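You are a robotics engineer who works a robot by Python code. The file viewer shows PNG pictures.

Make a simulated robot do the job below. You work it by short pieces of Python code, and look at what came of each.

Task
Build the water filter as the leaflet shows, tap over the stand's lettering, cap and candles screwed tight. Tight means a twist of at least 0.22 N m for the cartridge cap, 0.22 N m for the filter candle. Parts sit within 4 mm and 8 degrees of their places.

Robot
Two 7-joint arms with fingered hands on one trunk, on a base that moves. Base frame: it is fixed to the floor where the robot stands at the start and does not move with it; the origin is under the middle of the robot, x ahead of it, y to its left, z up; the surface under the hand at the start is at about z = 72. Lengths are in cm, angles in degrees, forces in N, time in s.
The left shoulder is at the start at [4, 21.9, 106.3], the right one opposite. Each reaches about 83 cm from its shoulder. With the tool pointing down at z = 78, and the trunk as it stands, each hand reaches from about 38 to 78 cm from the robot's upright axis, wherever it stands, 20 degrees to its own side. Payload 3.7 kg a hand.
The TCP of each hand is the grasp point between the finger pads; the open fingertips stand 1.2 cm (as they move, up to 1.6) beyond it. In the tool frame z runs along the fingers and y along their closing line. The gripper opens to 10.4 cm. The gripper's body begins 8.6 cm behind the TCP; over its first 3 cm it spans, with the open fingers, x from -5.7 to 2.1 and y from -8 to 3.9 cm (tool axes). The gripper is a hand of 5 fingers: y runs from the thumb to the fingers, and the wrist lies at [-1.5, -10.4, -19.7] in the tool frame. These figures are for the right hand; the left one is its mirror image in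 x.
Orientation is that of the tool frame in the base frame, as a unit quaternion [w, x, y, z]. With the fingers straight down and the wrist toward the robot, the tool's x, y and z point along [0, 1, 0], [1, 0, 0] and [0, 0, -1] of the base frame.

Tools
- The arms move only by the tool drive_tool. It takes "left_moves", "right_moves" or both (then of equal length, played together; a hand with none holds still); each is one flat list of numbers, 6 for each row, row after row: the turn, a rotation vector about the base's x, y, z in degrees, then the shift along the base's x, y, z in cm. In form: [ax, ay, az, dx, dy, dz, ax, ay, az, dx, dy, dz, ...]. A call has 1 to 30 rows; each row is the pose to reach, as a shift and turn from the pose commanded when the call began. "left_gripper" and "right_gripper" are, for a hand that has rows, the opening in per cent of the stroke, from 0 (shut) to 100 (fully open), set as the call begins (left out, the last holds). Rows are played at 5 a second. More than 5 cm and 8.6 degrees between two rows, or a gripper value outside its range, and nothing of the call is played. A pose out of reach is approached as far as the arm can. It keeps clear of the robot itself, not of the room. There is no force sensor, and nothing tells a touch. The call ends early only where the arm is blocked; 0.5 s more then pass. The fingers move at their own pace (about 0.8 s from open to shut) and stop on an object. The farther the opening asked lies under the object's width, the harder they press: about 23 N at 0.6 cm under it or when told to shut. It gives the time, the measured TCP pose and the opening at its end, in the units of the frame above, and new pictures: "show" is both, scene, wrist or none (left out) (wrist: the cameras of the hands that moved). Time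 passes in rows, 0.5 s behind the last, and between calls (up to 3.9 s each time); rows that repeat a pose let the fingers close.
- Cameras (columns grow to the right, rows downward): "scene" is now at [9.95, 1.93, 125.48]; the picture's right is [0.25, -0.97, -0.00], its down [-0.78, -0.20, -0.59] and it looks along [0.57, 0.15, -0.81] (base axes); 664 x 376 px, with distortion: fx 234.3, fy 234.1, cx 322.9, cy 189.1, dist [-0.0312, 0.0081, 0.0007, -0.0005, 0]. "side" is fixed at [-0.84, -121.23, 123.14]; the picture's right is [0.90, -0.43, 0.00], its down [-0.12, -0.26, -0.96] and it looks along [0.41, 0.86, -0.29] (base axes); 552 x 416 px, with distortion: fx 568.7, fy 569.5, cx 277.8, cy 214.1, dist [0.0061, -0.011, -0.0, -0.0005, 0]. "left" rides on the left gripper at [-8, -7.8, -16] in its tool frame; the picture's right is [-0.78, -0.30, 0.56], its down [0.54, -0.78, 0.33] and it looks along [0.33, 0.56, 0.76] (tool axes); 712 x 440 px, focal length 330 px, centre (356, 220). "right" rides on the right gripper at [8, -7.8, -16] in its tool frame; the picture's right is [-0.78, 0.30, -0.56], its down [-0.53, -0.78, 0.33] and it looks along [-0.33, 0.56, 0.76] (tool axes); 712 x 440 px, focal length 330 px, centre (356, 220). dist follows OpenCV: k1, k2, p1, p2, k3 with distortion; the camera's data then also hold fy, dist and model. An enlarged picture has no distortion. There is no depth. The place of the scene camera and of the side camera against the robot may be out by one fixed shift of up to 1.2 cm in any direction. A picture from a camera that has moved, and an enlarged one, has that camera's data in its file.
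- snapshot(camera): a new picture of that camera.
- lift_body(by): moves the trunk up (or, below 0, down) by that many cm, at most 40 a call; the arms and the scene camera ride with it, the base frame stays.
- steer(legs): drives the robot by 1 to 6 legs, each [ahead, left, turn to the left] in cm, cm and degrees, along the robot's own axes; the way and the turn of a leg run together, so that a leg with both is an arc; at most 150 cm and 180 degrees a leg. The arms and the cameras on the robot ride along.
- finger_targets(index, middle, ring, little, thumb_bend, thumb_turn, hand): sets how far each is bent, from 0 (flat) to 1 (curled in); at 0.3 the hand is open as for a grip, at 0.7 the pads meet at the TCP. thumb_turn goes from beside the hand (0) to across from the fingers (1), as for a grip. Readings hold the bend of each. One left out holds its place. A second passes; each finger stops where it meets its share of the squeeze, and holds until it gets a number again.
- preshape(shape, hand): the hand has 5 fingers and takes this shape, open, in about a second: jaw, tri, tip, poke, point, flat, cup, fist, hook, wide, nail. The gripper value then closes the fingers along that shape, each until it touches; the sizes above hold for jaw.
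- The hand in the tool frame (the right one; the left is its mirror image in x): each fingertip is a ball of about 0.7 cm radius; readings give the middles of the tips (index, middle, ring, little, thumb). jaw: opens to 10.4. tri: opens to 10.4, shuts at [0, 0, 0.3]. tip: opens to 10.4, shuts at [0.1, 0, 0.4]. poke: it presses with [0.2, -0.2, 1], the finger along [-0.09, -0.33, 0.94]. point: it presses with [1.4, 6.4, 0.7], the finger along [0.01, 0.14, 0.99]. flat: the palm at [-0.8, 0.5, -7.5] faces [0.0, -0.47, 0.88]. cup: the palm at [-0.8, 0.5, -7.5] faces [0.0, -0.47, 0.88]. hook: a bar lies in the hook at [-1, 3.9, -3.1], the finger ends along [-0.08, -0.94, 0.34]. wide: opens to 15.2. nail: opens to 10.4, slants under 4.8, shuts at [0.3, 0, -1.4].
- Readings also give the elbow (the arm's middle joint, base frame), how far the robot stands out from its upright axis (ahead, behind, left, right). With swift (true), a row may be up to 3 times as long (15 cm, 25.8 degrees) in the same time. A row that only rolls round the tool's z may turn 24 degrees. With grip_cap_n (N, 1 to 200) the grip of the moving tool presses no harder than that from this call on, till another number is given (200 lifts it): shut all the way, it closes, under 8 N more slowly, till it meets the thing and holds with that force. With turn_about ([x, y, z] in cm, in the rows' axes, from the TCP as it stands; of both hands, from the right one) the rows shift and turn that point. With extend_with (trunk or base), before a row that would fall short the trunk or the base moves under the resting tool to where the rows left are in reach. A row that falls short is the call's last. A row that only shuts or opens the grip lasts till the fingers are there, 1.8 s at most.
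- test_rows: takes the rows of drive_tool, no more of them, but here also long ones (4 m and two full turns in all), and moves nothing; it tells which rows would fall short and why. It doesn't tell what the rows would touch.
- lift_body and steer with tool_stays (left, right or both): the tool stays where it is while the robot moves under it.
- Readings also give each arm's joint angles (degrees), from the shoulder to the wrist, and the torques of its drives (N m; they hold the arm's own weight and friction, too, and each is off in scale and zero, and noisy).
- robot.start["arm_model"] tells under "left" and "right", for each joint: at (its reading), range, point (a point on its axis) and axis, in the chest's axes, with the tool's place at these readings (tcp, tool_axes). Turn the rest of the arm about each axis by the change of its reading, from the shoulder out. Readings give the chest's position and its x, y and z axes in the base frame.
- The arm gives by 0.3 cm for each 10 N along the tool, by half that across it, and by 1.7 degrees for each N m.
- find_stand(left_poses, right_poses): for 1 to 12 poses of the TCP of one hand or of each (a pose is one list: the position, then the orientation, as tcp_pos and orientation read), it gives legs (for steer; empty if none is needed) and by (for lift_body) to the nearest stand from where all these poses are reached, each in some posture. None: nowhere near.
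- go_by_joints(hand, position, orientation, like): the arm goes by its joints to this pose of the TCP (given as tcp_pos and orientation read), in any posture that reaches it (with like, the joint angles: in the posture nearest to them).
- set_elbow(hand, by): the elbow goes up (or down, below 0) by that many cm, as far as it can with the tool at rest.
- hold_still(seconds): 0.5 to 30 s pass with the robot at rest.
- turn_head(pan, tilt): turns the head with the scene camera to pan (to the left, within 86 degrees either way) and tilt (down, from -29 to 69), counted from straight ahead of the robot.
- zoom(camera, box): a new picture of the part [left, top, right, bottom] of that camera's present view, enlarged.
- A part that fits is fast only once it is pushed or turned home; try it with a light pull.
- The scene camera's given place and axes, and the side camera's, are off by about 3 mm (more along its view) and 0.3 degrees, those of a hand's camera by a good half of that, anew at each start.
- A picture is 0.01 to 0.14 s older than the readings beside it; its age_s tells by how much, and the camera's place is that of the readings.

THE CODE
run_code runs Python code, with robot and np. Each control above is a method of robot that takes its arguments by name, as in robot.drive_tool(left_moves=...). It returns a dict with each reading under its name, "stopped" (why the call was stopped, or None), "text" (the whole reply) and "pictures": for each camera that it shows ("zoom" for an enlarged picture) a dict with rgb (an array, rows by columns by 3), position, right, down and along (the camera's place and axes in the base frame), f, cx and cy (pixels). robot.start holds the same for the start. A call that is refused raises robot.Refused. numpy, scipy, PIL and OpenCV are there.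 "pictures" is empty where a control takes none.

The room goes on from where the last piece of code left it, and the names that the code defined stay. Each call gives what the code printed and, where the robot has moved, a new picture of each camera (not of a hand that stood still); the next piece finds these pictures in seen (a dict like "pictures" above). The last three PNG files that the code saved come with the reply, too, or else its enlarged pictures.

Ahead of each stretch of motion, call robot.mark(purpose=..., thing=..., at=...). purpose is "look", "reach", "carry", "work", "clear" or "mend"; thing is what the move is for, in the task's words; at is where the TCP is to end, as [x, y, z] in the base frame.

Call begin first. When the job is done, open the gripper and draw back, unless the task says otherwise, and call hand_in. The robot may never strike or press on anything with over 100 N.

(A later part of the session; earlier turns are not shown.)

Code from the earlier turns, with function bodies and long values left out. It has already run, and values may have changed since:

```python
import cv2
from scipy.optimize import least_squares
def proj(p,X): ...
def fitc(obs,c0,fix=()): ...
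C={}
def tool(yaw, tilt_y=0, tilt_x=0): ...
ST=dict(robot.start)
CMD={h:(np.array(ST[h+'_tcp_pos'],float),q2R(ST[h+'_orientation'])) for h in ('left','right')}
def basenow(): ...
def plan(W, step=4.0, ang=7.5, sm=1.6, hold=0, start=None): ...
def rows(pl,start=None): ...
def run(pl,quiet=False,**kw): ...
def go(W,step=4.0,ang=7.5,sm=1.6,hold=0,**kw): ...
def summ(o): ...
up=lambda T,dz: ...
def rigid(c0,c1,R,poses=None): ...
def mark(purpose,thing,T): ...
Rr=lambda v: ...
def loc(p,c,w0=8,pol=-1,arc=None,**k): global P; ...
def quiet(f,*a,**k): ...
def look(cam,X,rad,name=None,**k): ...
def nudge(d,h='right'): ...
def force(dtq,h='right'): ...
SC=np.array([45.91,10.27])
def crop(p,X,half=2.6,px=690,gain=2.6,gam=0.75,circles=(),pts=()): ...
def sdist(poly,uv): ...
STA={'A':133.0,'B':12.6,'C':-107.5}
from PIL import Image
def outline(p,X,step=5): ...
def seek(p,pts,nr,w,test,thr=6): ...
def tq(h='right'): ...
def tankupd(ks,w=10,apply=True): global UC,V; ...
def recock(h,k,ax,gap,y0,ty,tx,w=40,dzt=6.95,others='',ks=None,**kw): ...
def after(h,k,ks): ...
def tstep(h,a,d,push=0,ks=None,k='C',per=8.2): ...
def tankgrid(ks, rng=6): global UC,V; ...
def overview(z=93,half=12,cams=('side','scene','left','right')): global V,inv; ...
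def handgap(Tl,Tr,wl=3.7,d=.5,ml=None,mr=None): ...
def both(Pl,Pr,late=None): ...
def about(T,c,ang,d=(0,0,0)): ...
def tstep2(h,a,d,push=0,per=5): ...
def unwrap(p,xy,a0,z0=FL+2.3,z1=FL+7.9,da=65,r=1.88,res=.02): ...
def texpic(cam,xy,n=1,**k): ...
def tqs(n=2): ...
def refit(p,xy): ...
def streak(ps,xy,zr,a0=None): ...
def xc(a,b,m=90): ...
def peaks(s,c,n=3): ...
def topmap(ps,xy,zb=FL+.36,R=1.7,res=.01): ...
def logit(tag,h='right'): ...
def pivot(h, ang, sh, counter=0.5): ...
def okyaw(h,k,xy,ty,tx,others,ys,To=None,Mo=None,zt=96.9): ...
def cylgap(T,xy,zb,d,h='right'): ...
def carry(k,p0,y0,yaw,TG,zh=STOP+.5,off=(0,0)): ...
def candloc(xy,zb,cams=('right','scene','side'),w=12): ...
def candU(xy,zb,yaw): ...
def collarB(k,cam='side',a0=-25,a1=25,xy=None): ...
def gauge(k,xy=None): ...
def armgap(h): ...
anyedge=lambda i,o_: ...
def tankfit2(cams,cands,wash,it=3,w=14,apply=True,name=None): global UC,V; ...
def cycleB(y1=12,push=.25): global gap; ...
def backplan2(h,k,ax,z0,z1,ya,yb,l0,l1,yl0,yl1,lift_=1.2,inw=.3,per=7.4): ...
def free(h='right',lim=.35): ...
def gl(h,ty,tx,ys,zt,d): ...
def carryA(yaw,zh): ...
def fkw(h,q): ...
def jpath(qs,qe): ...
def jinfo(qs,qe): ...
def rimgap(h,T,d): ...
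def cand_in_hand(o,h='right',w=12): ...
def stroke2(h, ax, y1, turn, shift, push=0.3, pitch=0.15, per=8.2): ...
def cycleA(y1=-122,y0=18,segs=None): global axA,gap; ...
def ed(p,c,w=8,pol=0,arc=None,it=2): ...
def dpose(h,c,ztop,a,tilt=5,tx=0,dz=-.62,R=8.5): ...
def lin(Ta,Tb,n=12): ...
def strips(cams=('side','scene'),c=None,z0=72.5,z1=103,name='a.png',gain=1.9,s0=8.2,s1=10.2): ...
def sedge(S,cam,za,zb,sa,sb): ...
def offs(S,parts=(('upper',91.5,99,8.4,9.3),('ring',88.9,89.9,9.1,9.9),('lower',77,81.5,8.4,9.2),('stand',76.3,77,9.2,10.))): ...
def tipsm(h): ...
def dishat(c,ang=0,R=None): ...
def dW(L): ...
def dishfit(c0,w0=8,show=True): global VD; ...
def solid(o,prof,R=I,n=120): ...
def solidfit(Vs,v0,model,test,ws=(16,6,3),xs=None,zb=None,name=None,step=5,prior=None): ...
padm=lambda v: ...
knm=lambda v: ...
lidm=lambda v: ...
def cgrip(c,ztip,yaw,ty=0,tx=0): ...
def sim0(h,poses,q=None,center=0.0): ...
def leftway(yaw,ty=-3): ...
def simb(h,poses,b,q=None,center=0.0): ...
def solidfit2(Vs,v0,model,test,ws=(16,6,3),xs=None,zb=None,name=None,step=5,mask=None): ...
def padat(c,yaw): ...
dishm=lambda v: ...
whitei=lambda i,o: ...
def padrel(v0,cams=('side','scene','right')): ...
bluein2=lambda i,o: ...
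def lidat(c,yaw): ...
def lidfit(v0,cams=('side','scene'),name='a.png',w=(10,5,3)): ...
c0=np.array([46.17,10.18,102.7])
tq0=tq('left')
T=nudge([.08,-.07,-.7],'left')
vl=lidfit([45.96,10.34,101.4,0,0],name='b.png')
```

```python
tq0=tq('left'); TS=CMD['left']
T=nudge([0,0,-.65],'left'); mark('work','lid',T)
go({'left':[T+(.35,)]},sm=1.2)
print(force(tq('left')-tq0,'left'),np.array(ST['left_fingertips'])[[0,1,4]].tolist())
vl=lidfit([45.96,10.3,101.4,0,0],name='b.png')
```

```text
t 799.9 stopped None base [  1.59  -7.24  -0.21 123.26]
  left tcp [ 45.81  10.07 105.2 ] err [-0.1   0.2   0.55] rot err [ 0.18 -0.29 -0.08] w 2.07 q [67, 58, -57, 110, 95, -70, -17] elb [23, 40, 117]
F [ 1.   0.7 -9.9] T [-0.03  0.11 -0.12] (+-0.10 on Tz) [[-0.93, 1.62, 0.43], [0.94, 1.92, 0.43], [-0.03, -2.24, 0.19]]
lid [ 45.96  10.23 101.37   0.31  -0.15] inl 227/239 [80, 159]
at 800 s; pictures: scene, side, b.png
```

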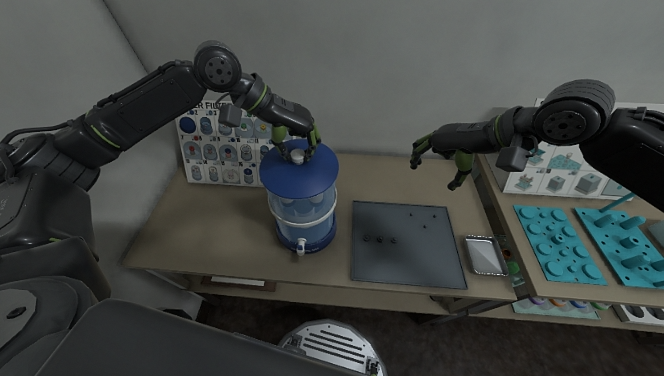

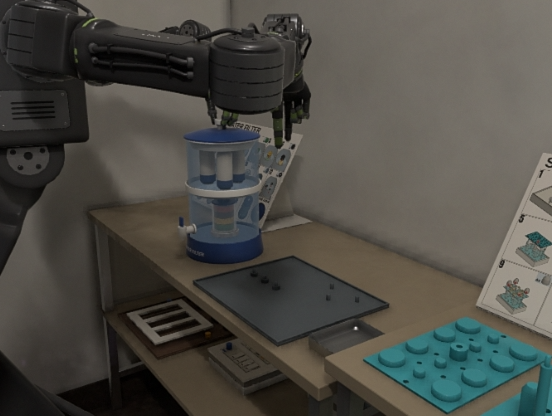

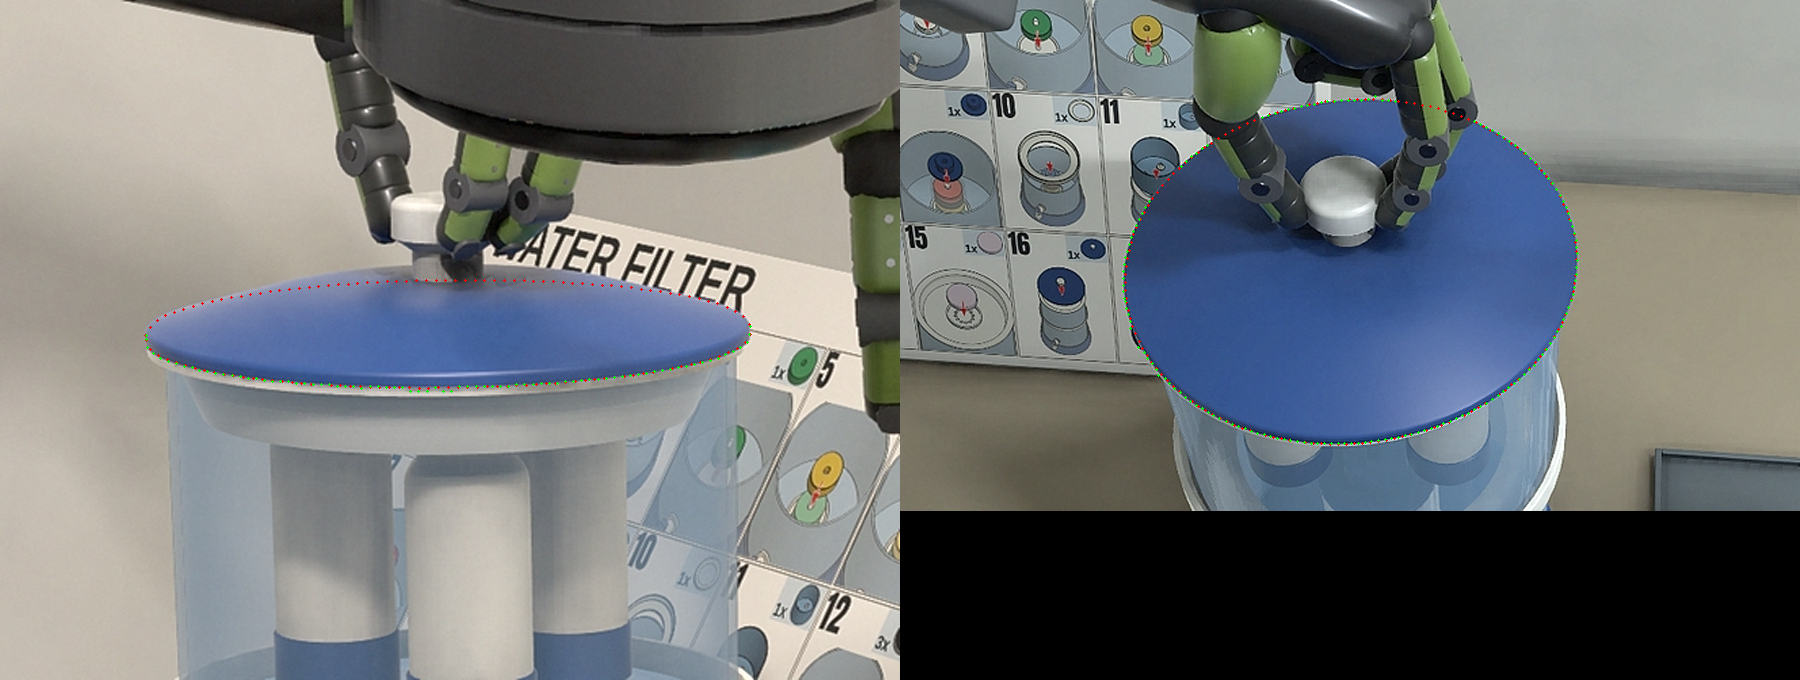

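```python
T0=TS; RL=(np.array([41,30,109.]),tool(-58))
Pl=[up(T0,-.15),T0,up(T0,.1)]+plan({'left':[(T0[0]+[0,0,4.5],T0[1],2),(np.array([43.5,20,111.]),tool(-62)),RL]},sm=1.4,start={'left':up(T0,.1)})['left']
t=robot.test_rows(**rows({'left':Pl}))['text']; assert 'every row is in reach' in t,t
o=simb('left',Pl,basenow()); print(len(Pl),summ(o))
mark('clear','lid',RL)
run({'left':Pl},left_gripper=80)
vl=lidfit([45.96,10.3,101.4,0,0],name='b.png')
S=strips(z0=72.5,z1=104)
X=np.array([46,10.3,88.]); VS={c:look(c,X,19) for c in ('side','scene')}
Image.fromarray(np.hstack([crop(VS[c],X,half=19,px=950,gain=1.9,gam=.9)[0] for c in VS])).save('c.png')
```

```text
12 err 0.00 margin 33 elbow 105..110 v 36..44 z>117
t 803.4 stopped None base [  1.72  -7.03  -0.2  123.29]
  left tcp [ 40.84  30.18 109.1 ] err [-0.16  0.18  0.1 ] rot err [ 0.06 -0.22 -0.31] w 8.4 q [59, 89, -48, 106, 117, -72, -42] elb [8, 47, 123]
lid [ 45.9   10.31 101.4    0.38  -0.1 ] inl 254/266 [80, 186]
at 803 s; pictures: scene, left, side, b.png, a.png, c.png
```

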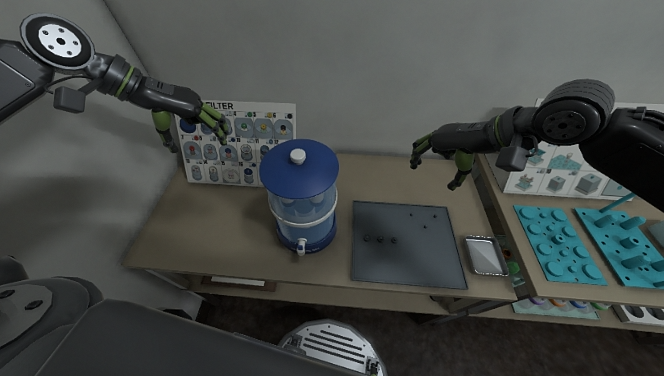

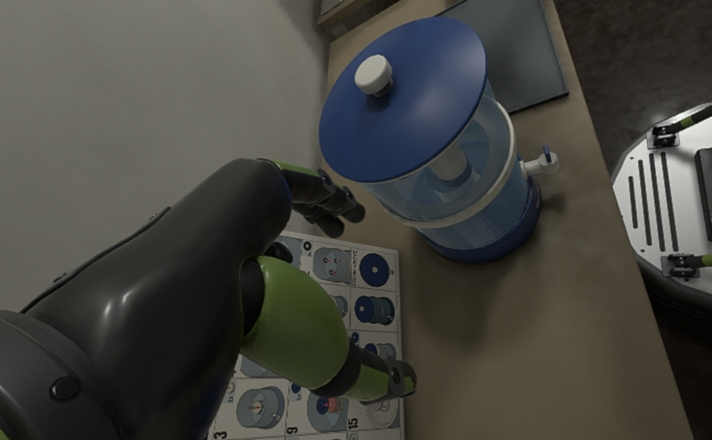

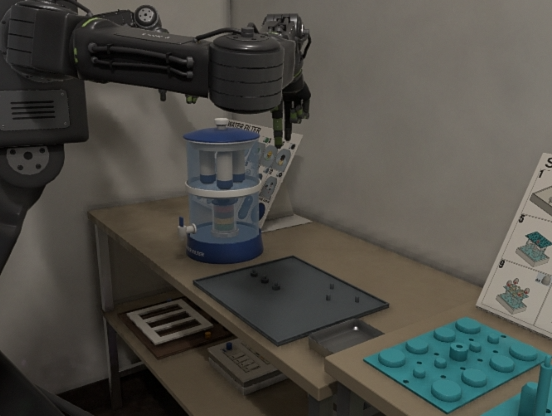

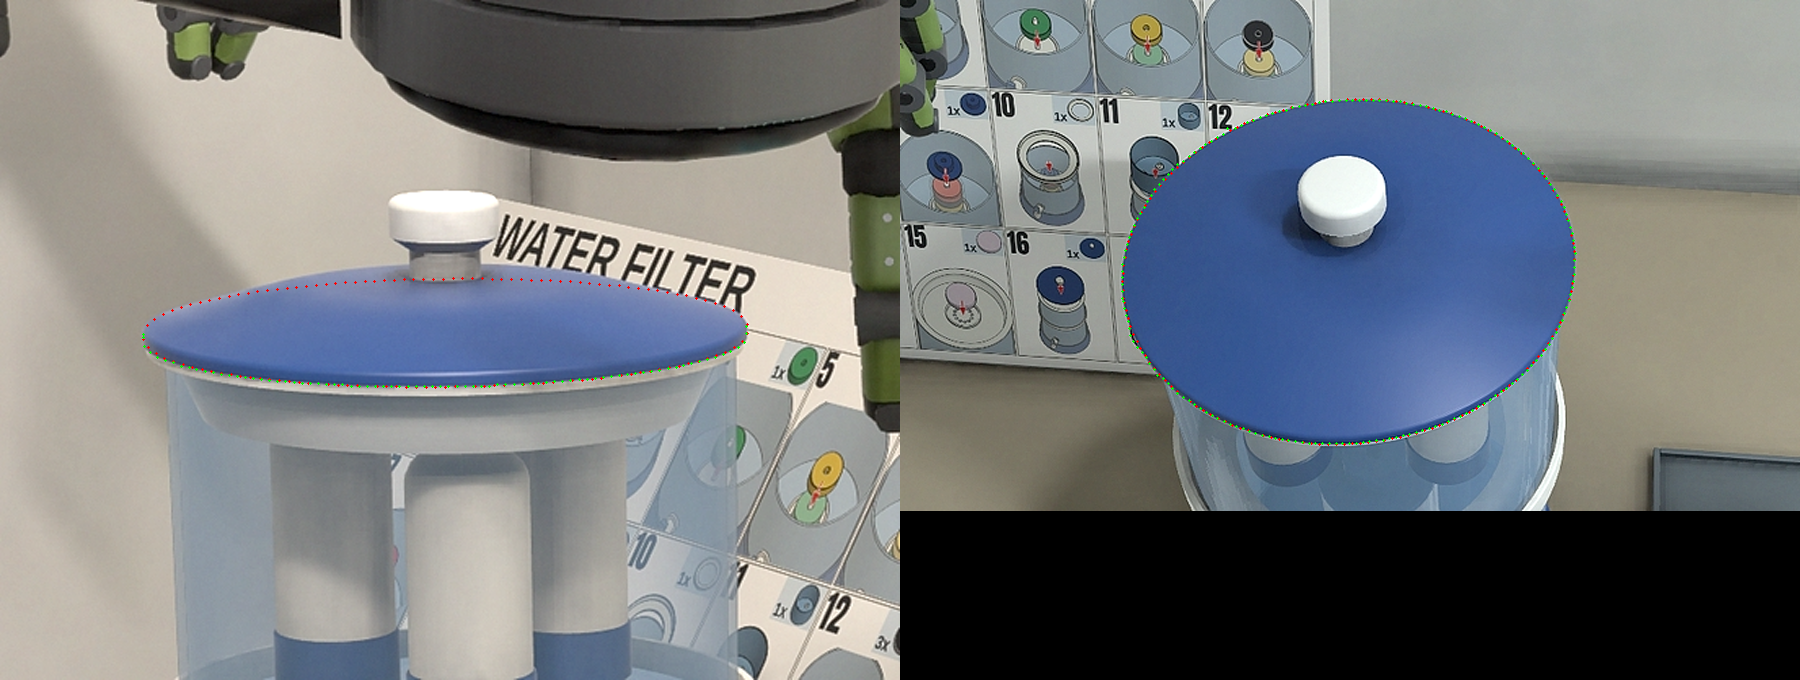

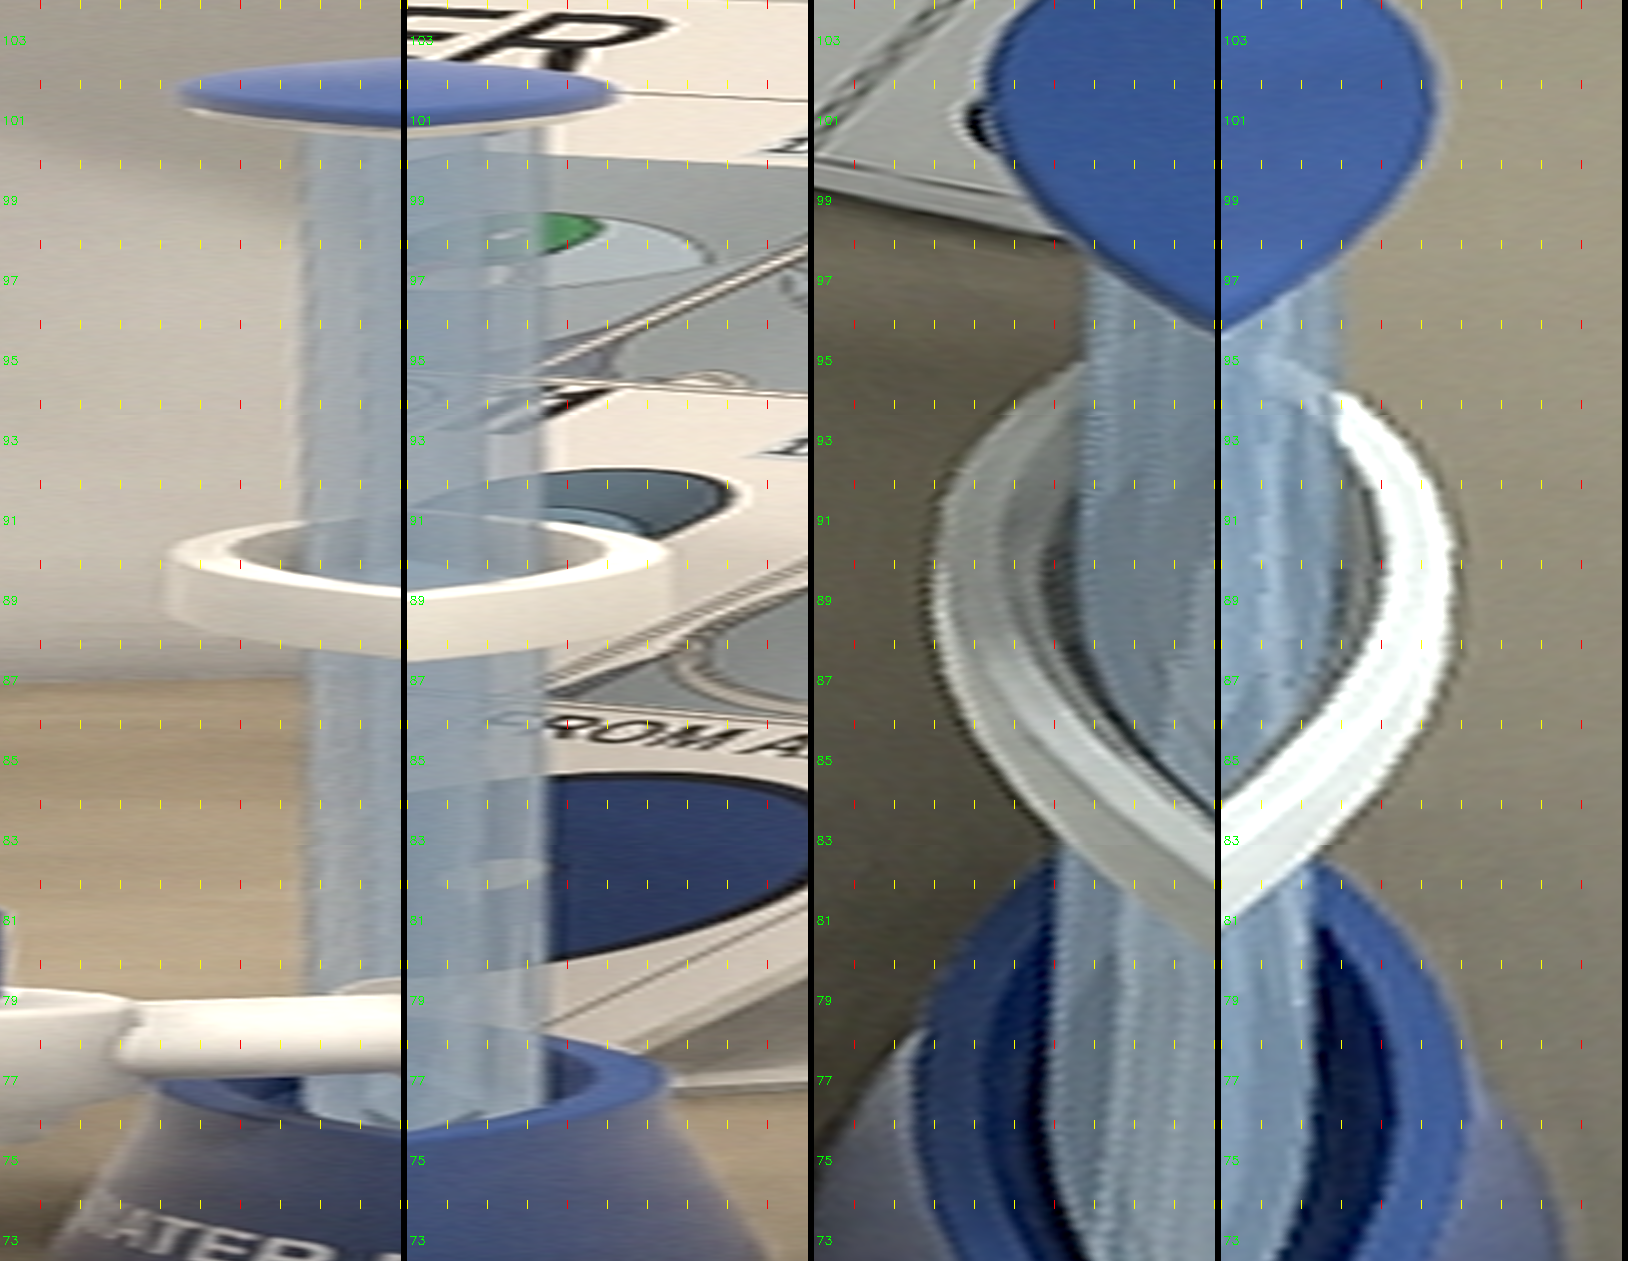

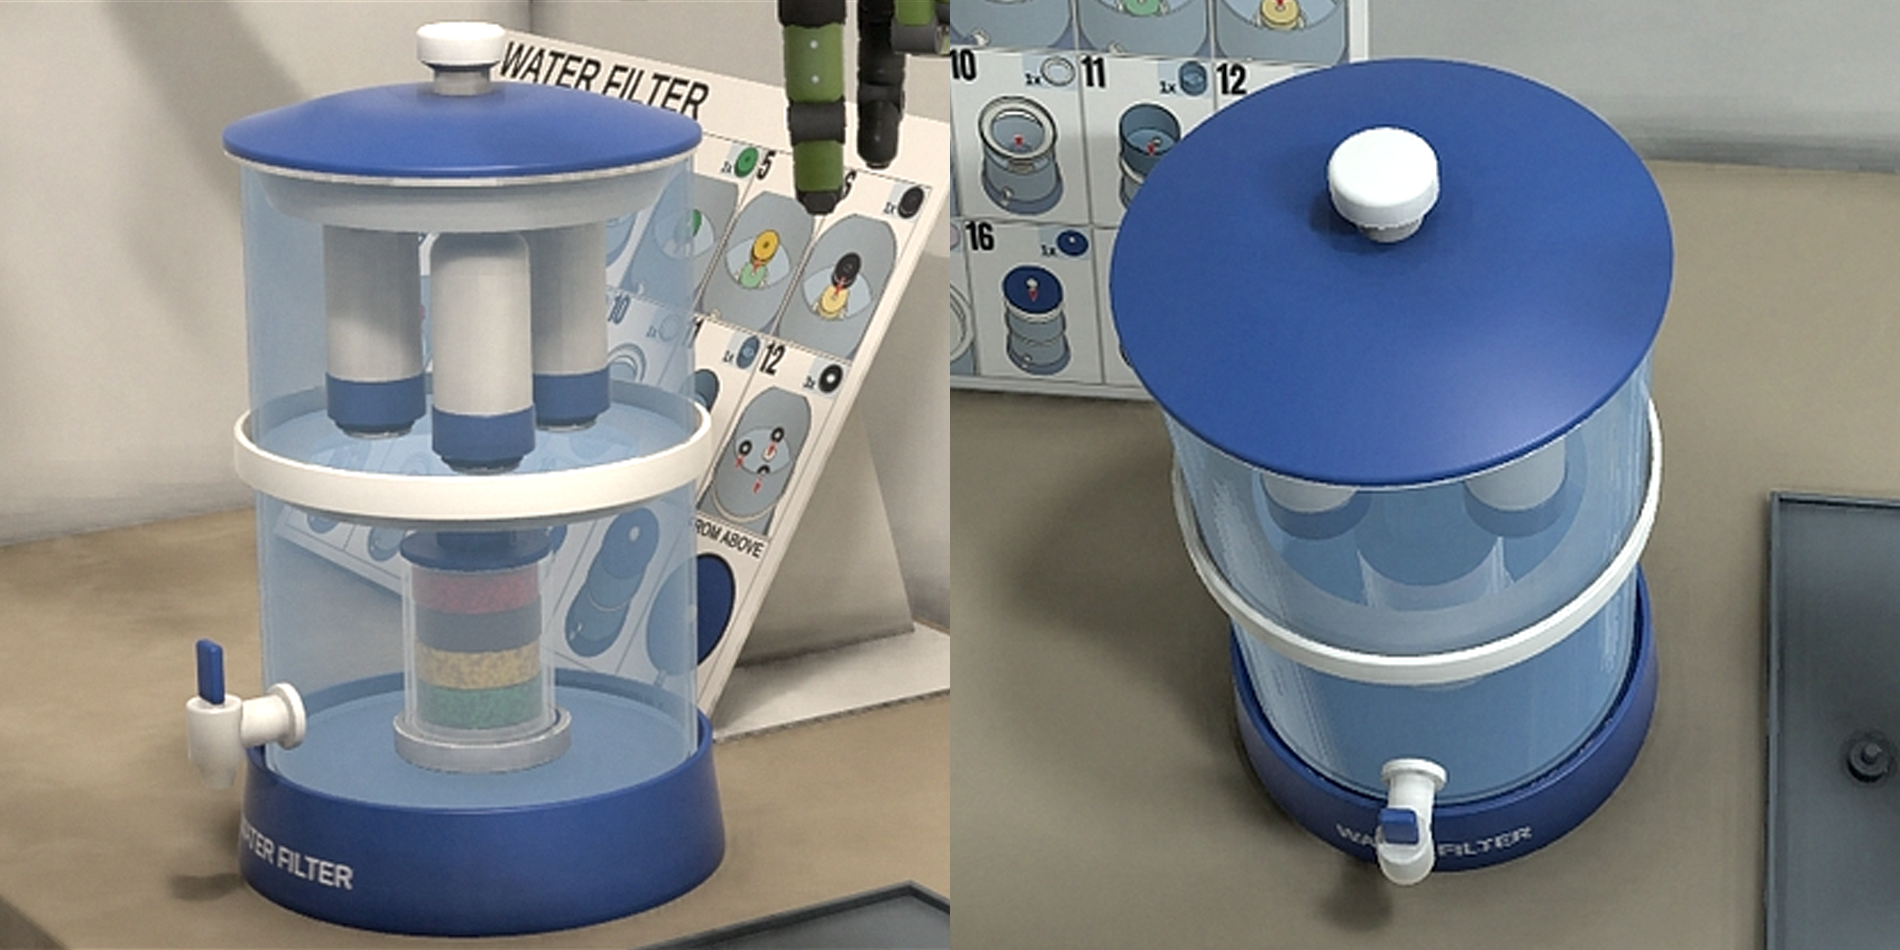

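```python
p=look('scene',np.array([38,8.5,77.]),8); p2=look('scene',np.array([45.9,10.3,77.]),11)
e=quiet(loc,p2,C['stand_rim'],w0=8,pol=0); cs=fitc([(p2,e)],C['stand_rim'],fix=(2,3)); print('stand in this view',cs)
def unwrap(p,c,Rf,z0,z1,a0=150,a1=240):
    a=np.radians(np.linspace(a0,a1,901)); z=np.linspace(z1,z0,int((z1-z0)*60)); A,Z_=np.meshgrid(a,z); R=Rf(Z_)
    q=(proj(p,np.stack([c[0]+R*np.cos(A),c[1]+R*np.sin(A),Z_],-1).reshape(-1,3))-.5).reshape(len(z),len(a),2).astype(np.float32)
    im=(255*np.clip(cv2.remap(p['rgb'],q[...,0],q[...,1],cv2.INTER_CUBIC)*2/255.,0,1)**.85).astype(np.uint8).copy()
    for t in range(a0,a1,5): cv2.line(im,((t-a0)*10,0),((t-a0)*10,10),(255,0,0),1); cv2.putText(im,str(t),((t-a0)*10-12,22),0,.35,(255,255,0),1)
    return im
c=cs[0]
pd4=look('side',np.array([38,8.5,77.]),8)
A1=np.vstack([unwrap(p,c[:2]+[.05,.08],lambda z:z*0+9.15,77.2,81.5),unwrap(p,c,lambda z:9.47+(77.05-z)*.48/4.7,72.4,76.5)])
A2=np.vstack([unwrap(pd4,SC+[.07,.08],lambda z:z*0+9.15,77.2,81.5),unwrap(pd4,SC,lambda z:9.47+(77.05-z)*.48/4.7,72.4,76.5)])
Image.fromarray(np.hstack([A1,A2])).save('a.png')
tankfit2(('side',),{'A':0,'B':0,'C':0},'',w=9,apply=False); print([(k,round(gauge(k),3)) for k in 'ABC'],STA)
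r=robot.zoom(camera='scene',box=[165,95,305,190]); Image.fromarray((255*np.clip(r['pictures']['zoom']['rgb']*1.8/255.,0,1)**.9).astype(np.uint8)).resize((1328,752)).save('c.png')
```

```text
stand in this view (array([46.13, 10.53, 77.05,  9.47]), 0.45)
  tank [46.03 10.3 ] B 15.0 step [ 0.22  0.61 -0.02] inl 204/266 {'A': [42.97, 13.32], 'B': [50.18, 11.42], 'C': [44.91, 6.15]}
[('A', np.float64(0.063)), ('B', np.float64(0.04)), ('C', np.float64(0.048))] {'A': np.float64(135.4391268902696), 'B': np.float64(15.039126890269566), 'C': np.float64(-105.0608731097304)}
at 803 s; pictures: a.png, b.png, c.png
```

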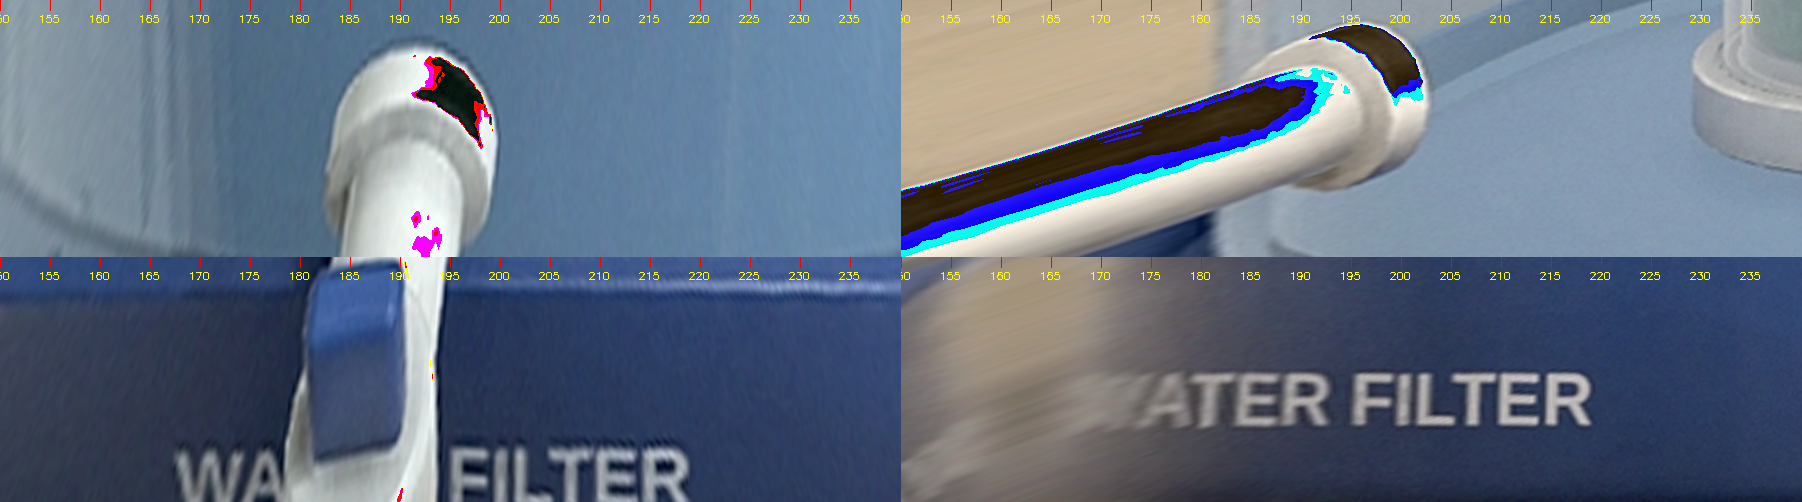

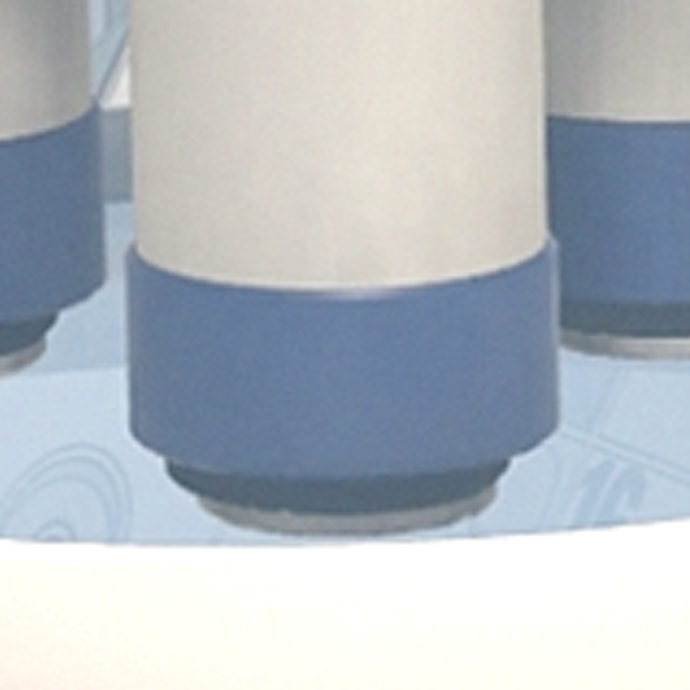

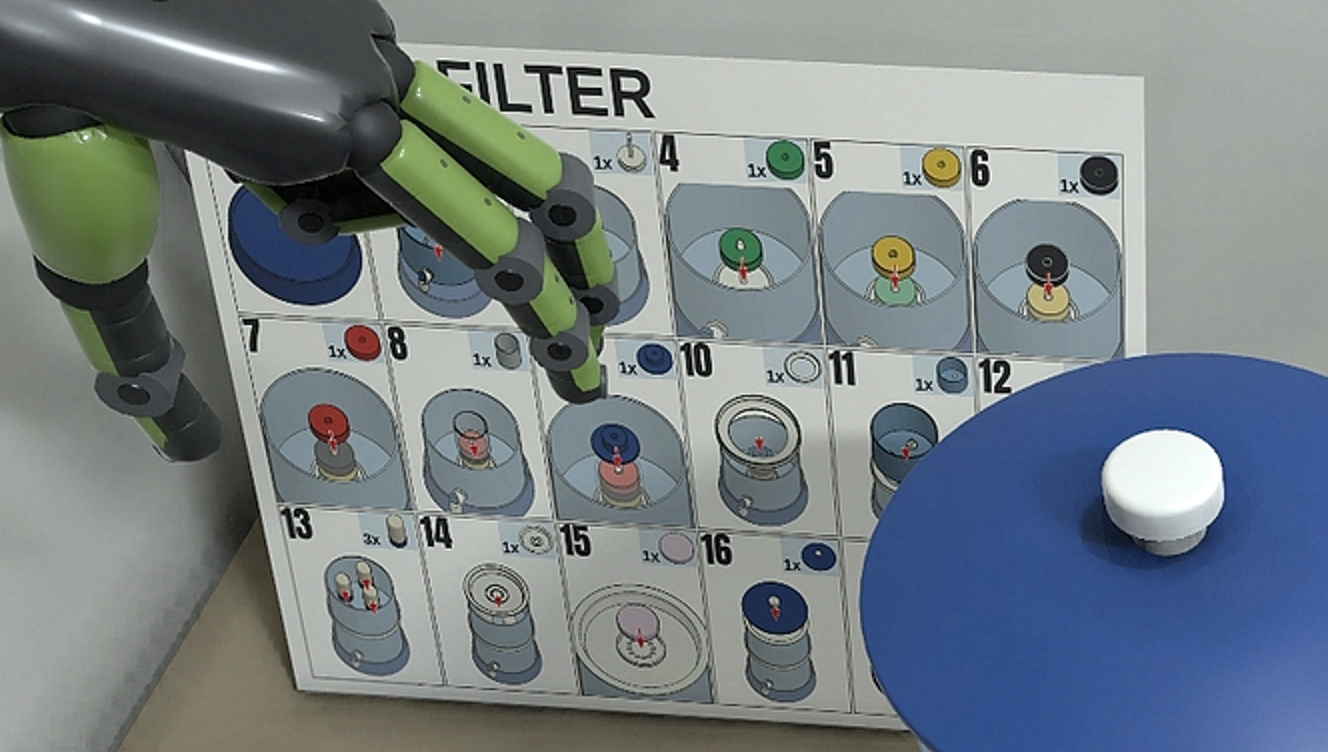

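Request:
hand_in()

```text
Handed in.
```

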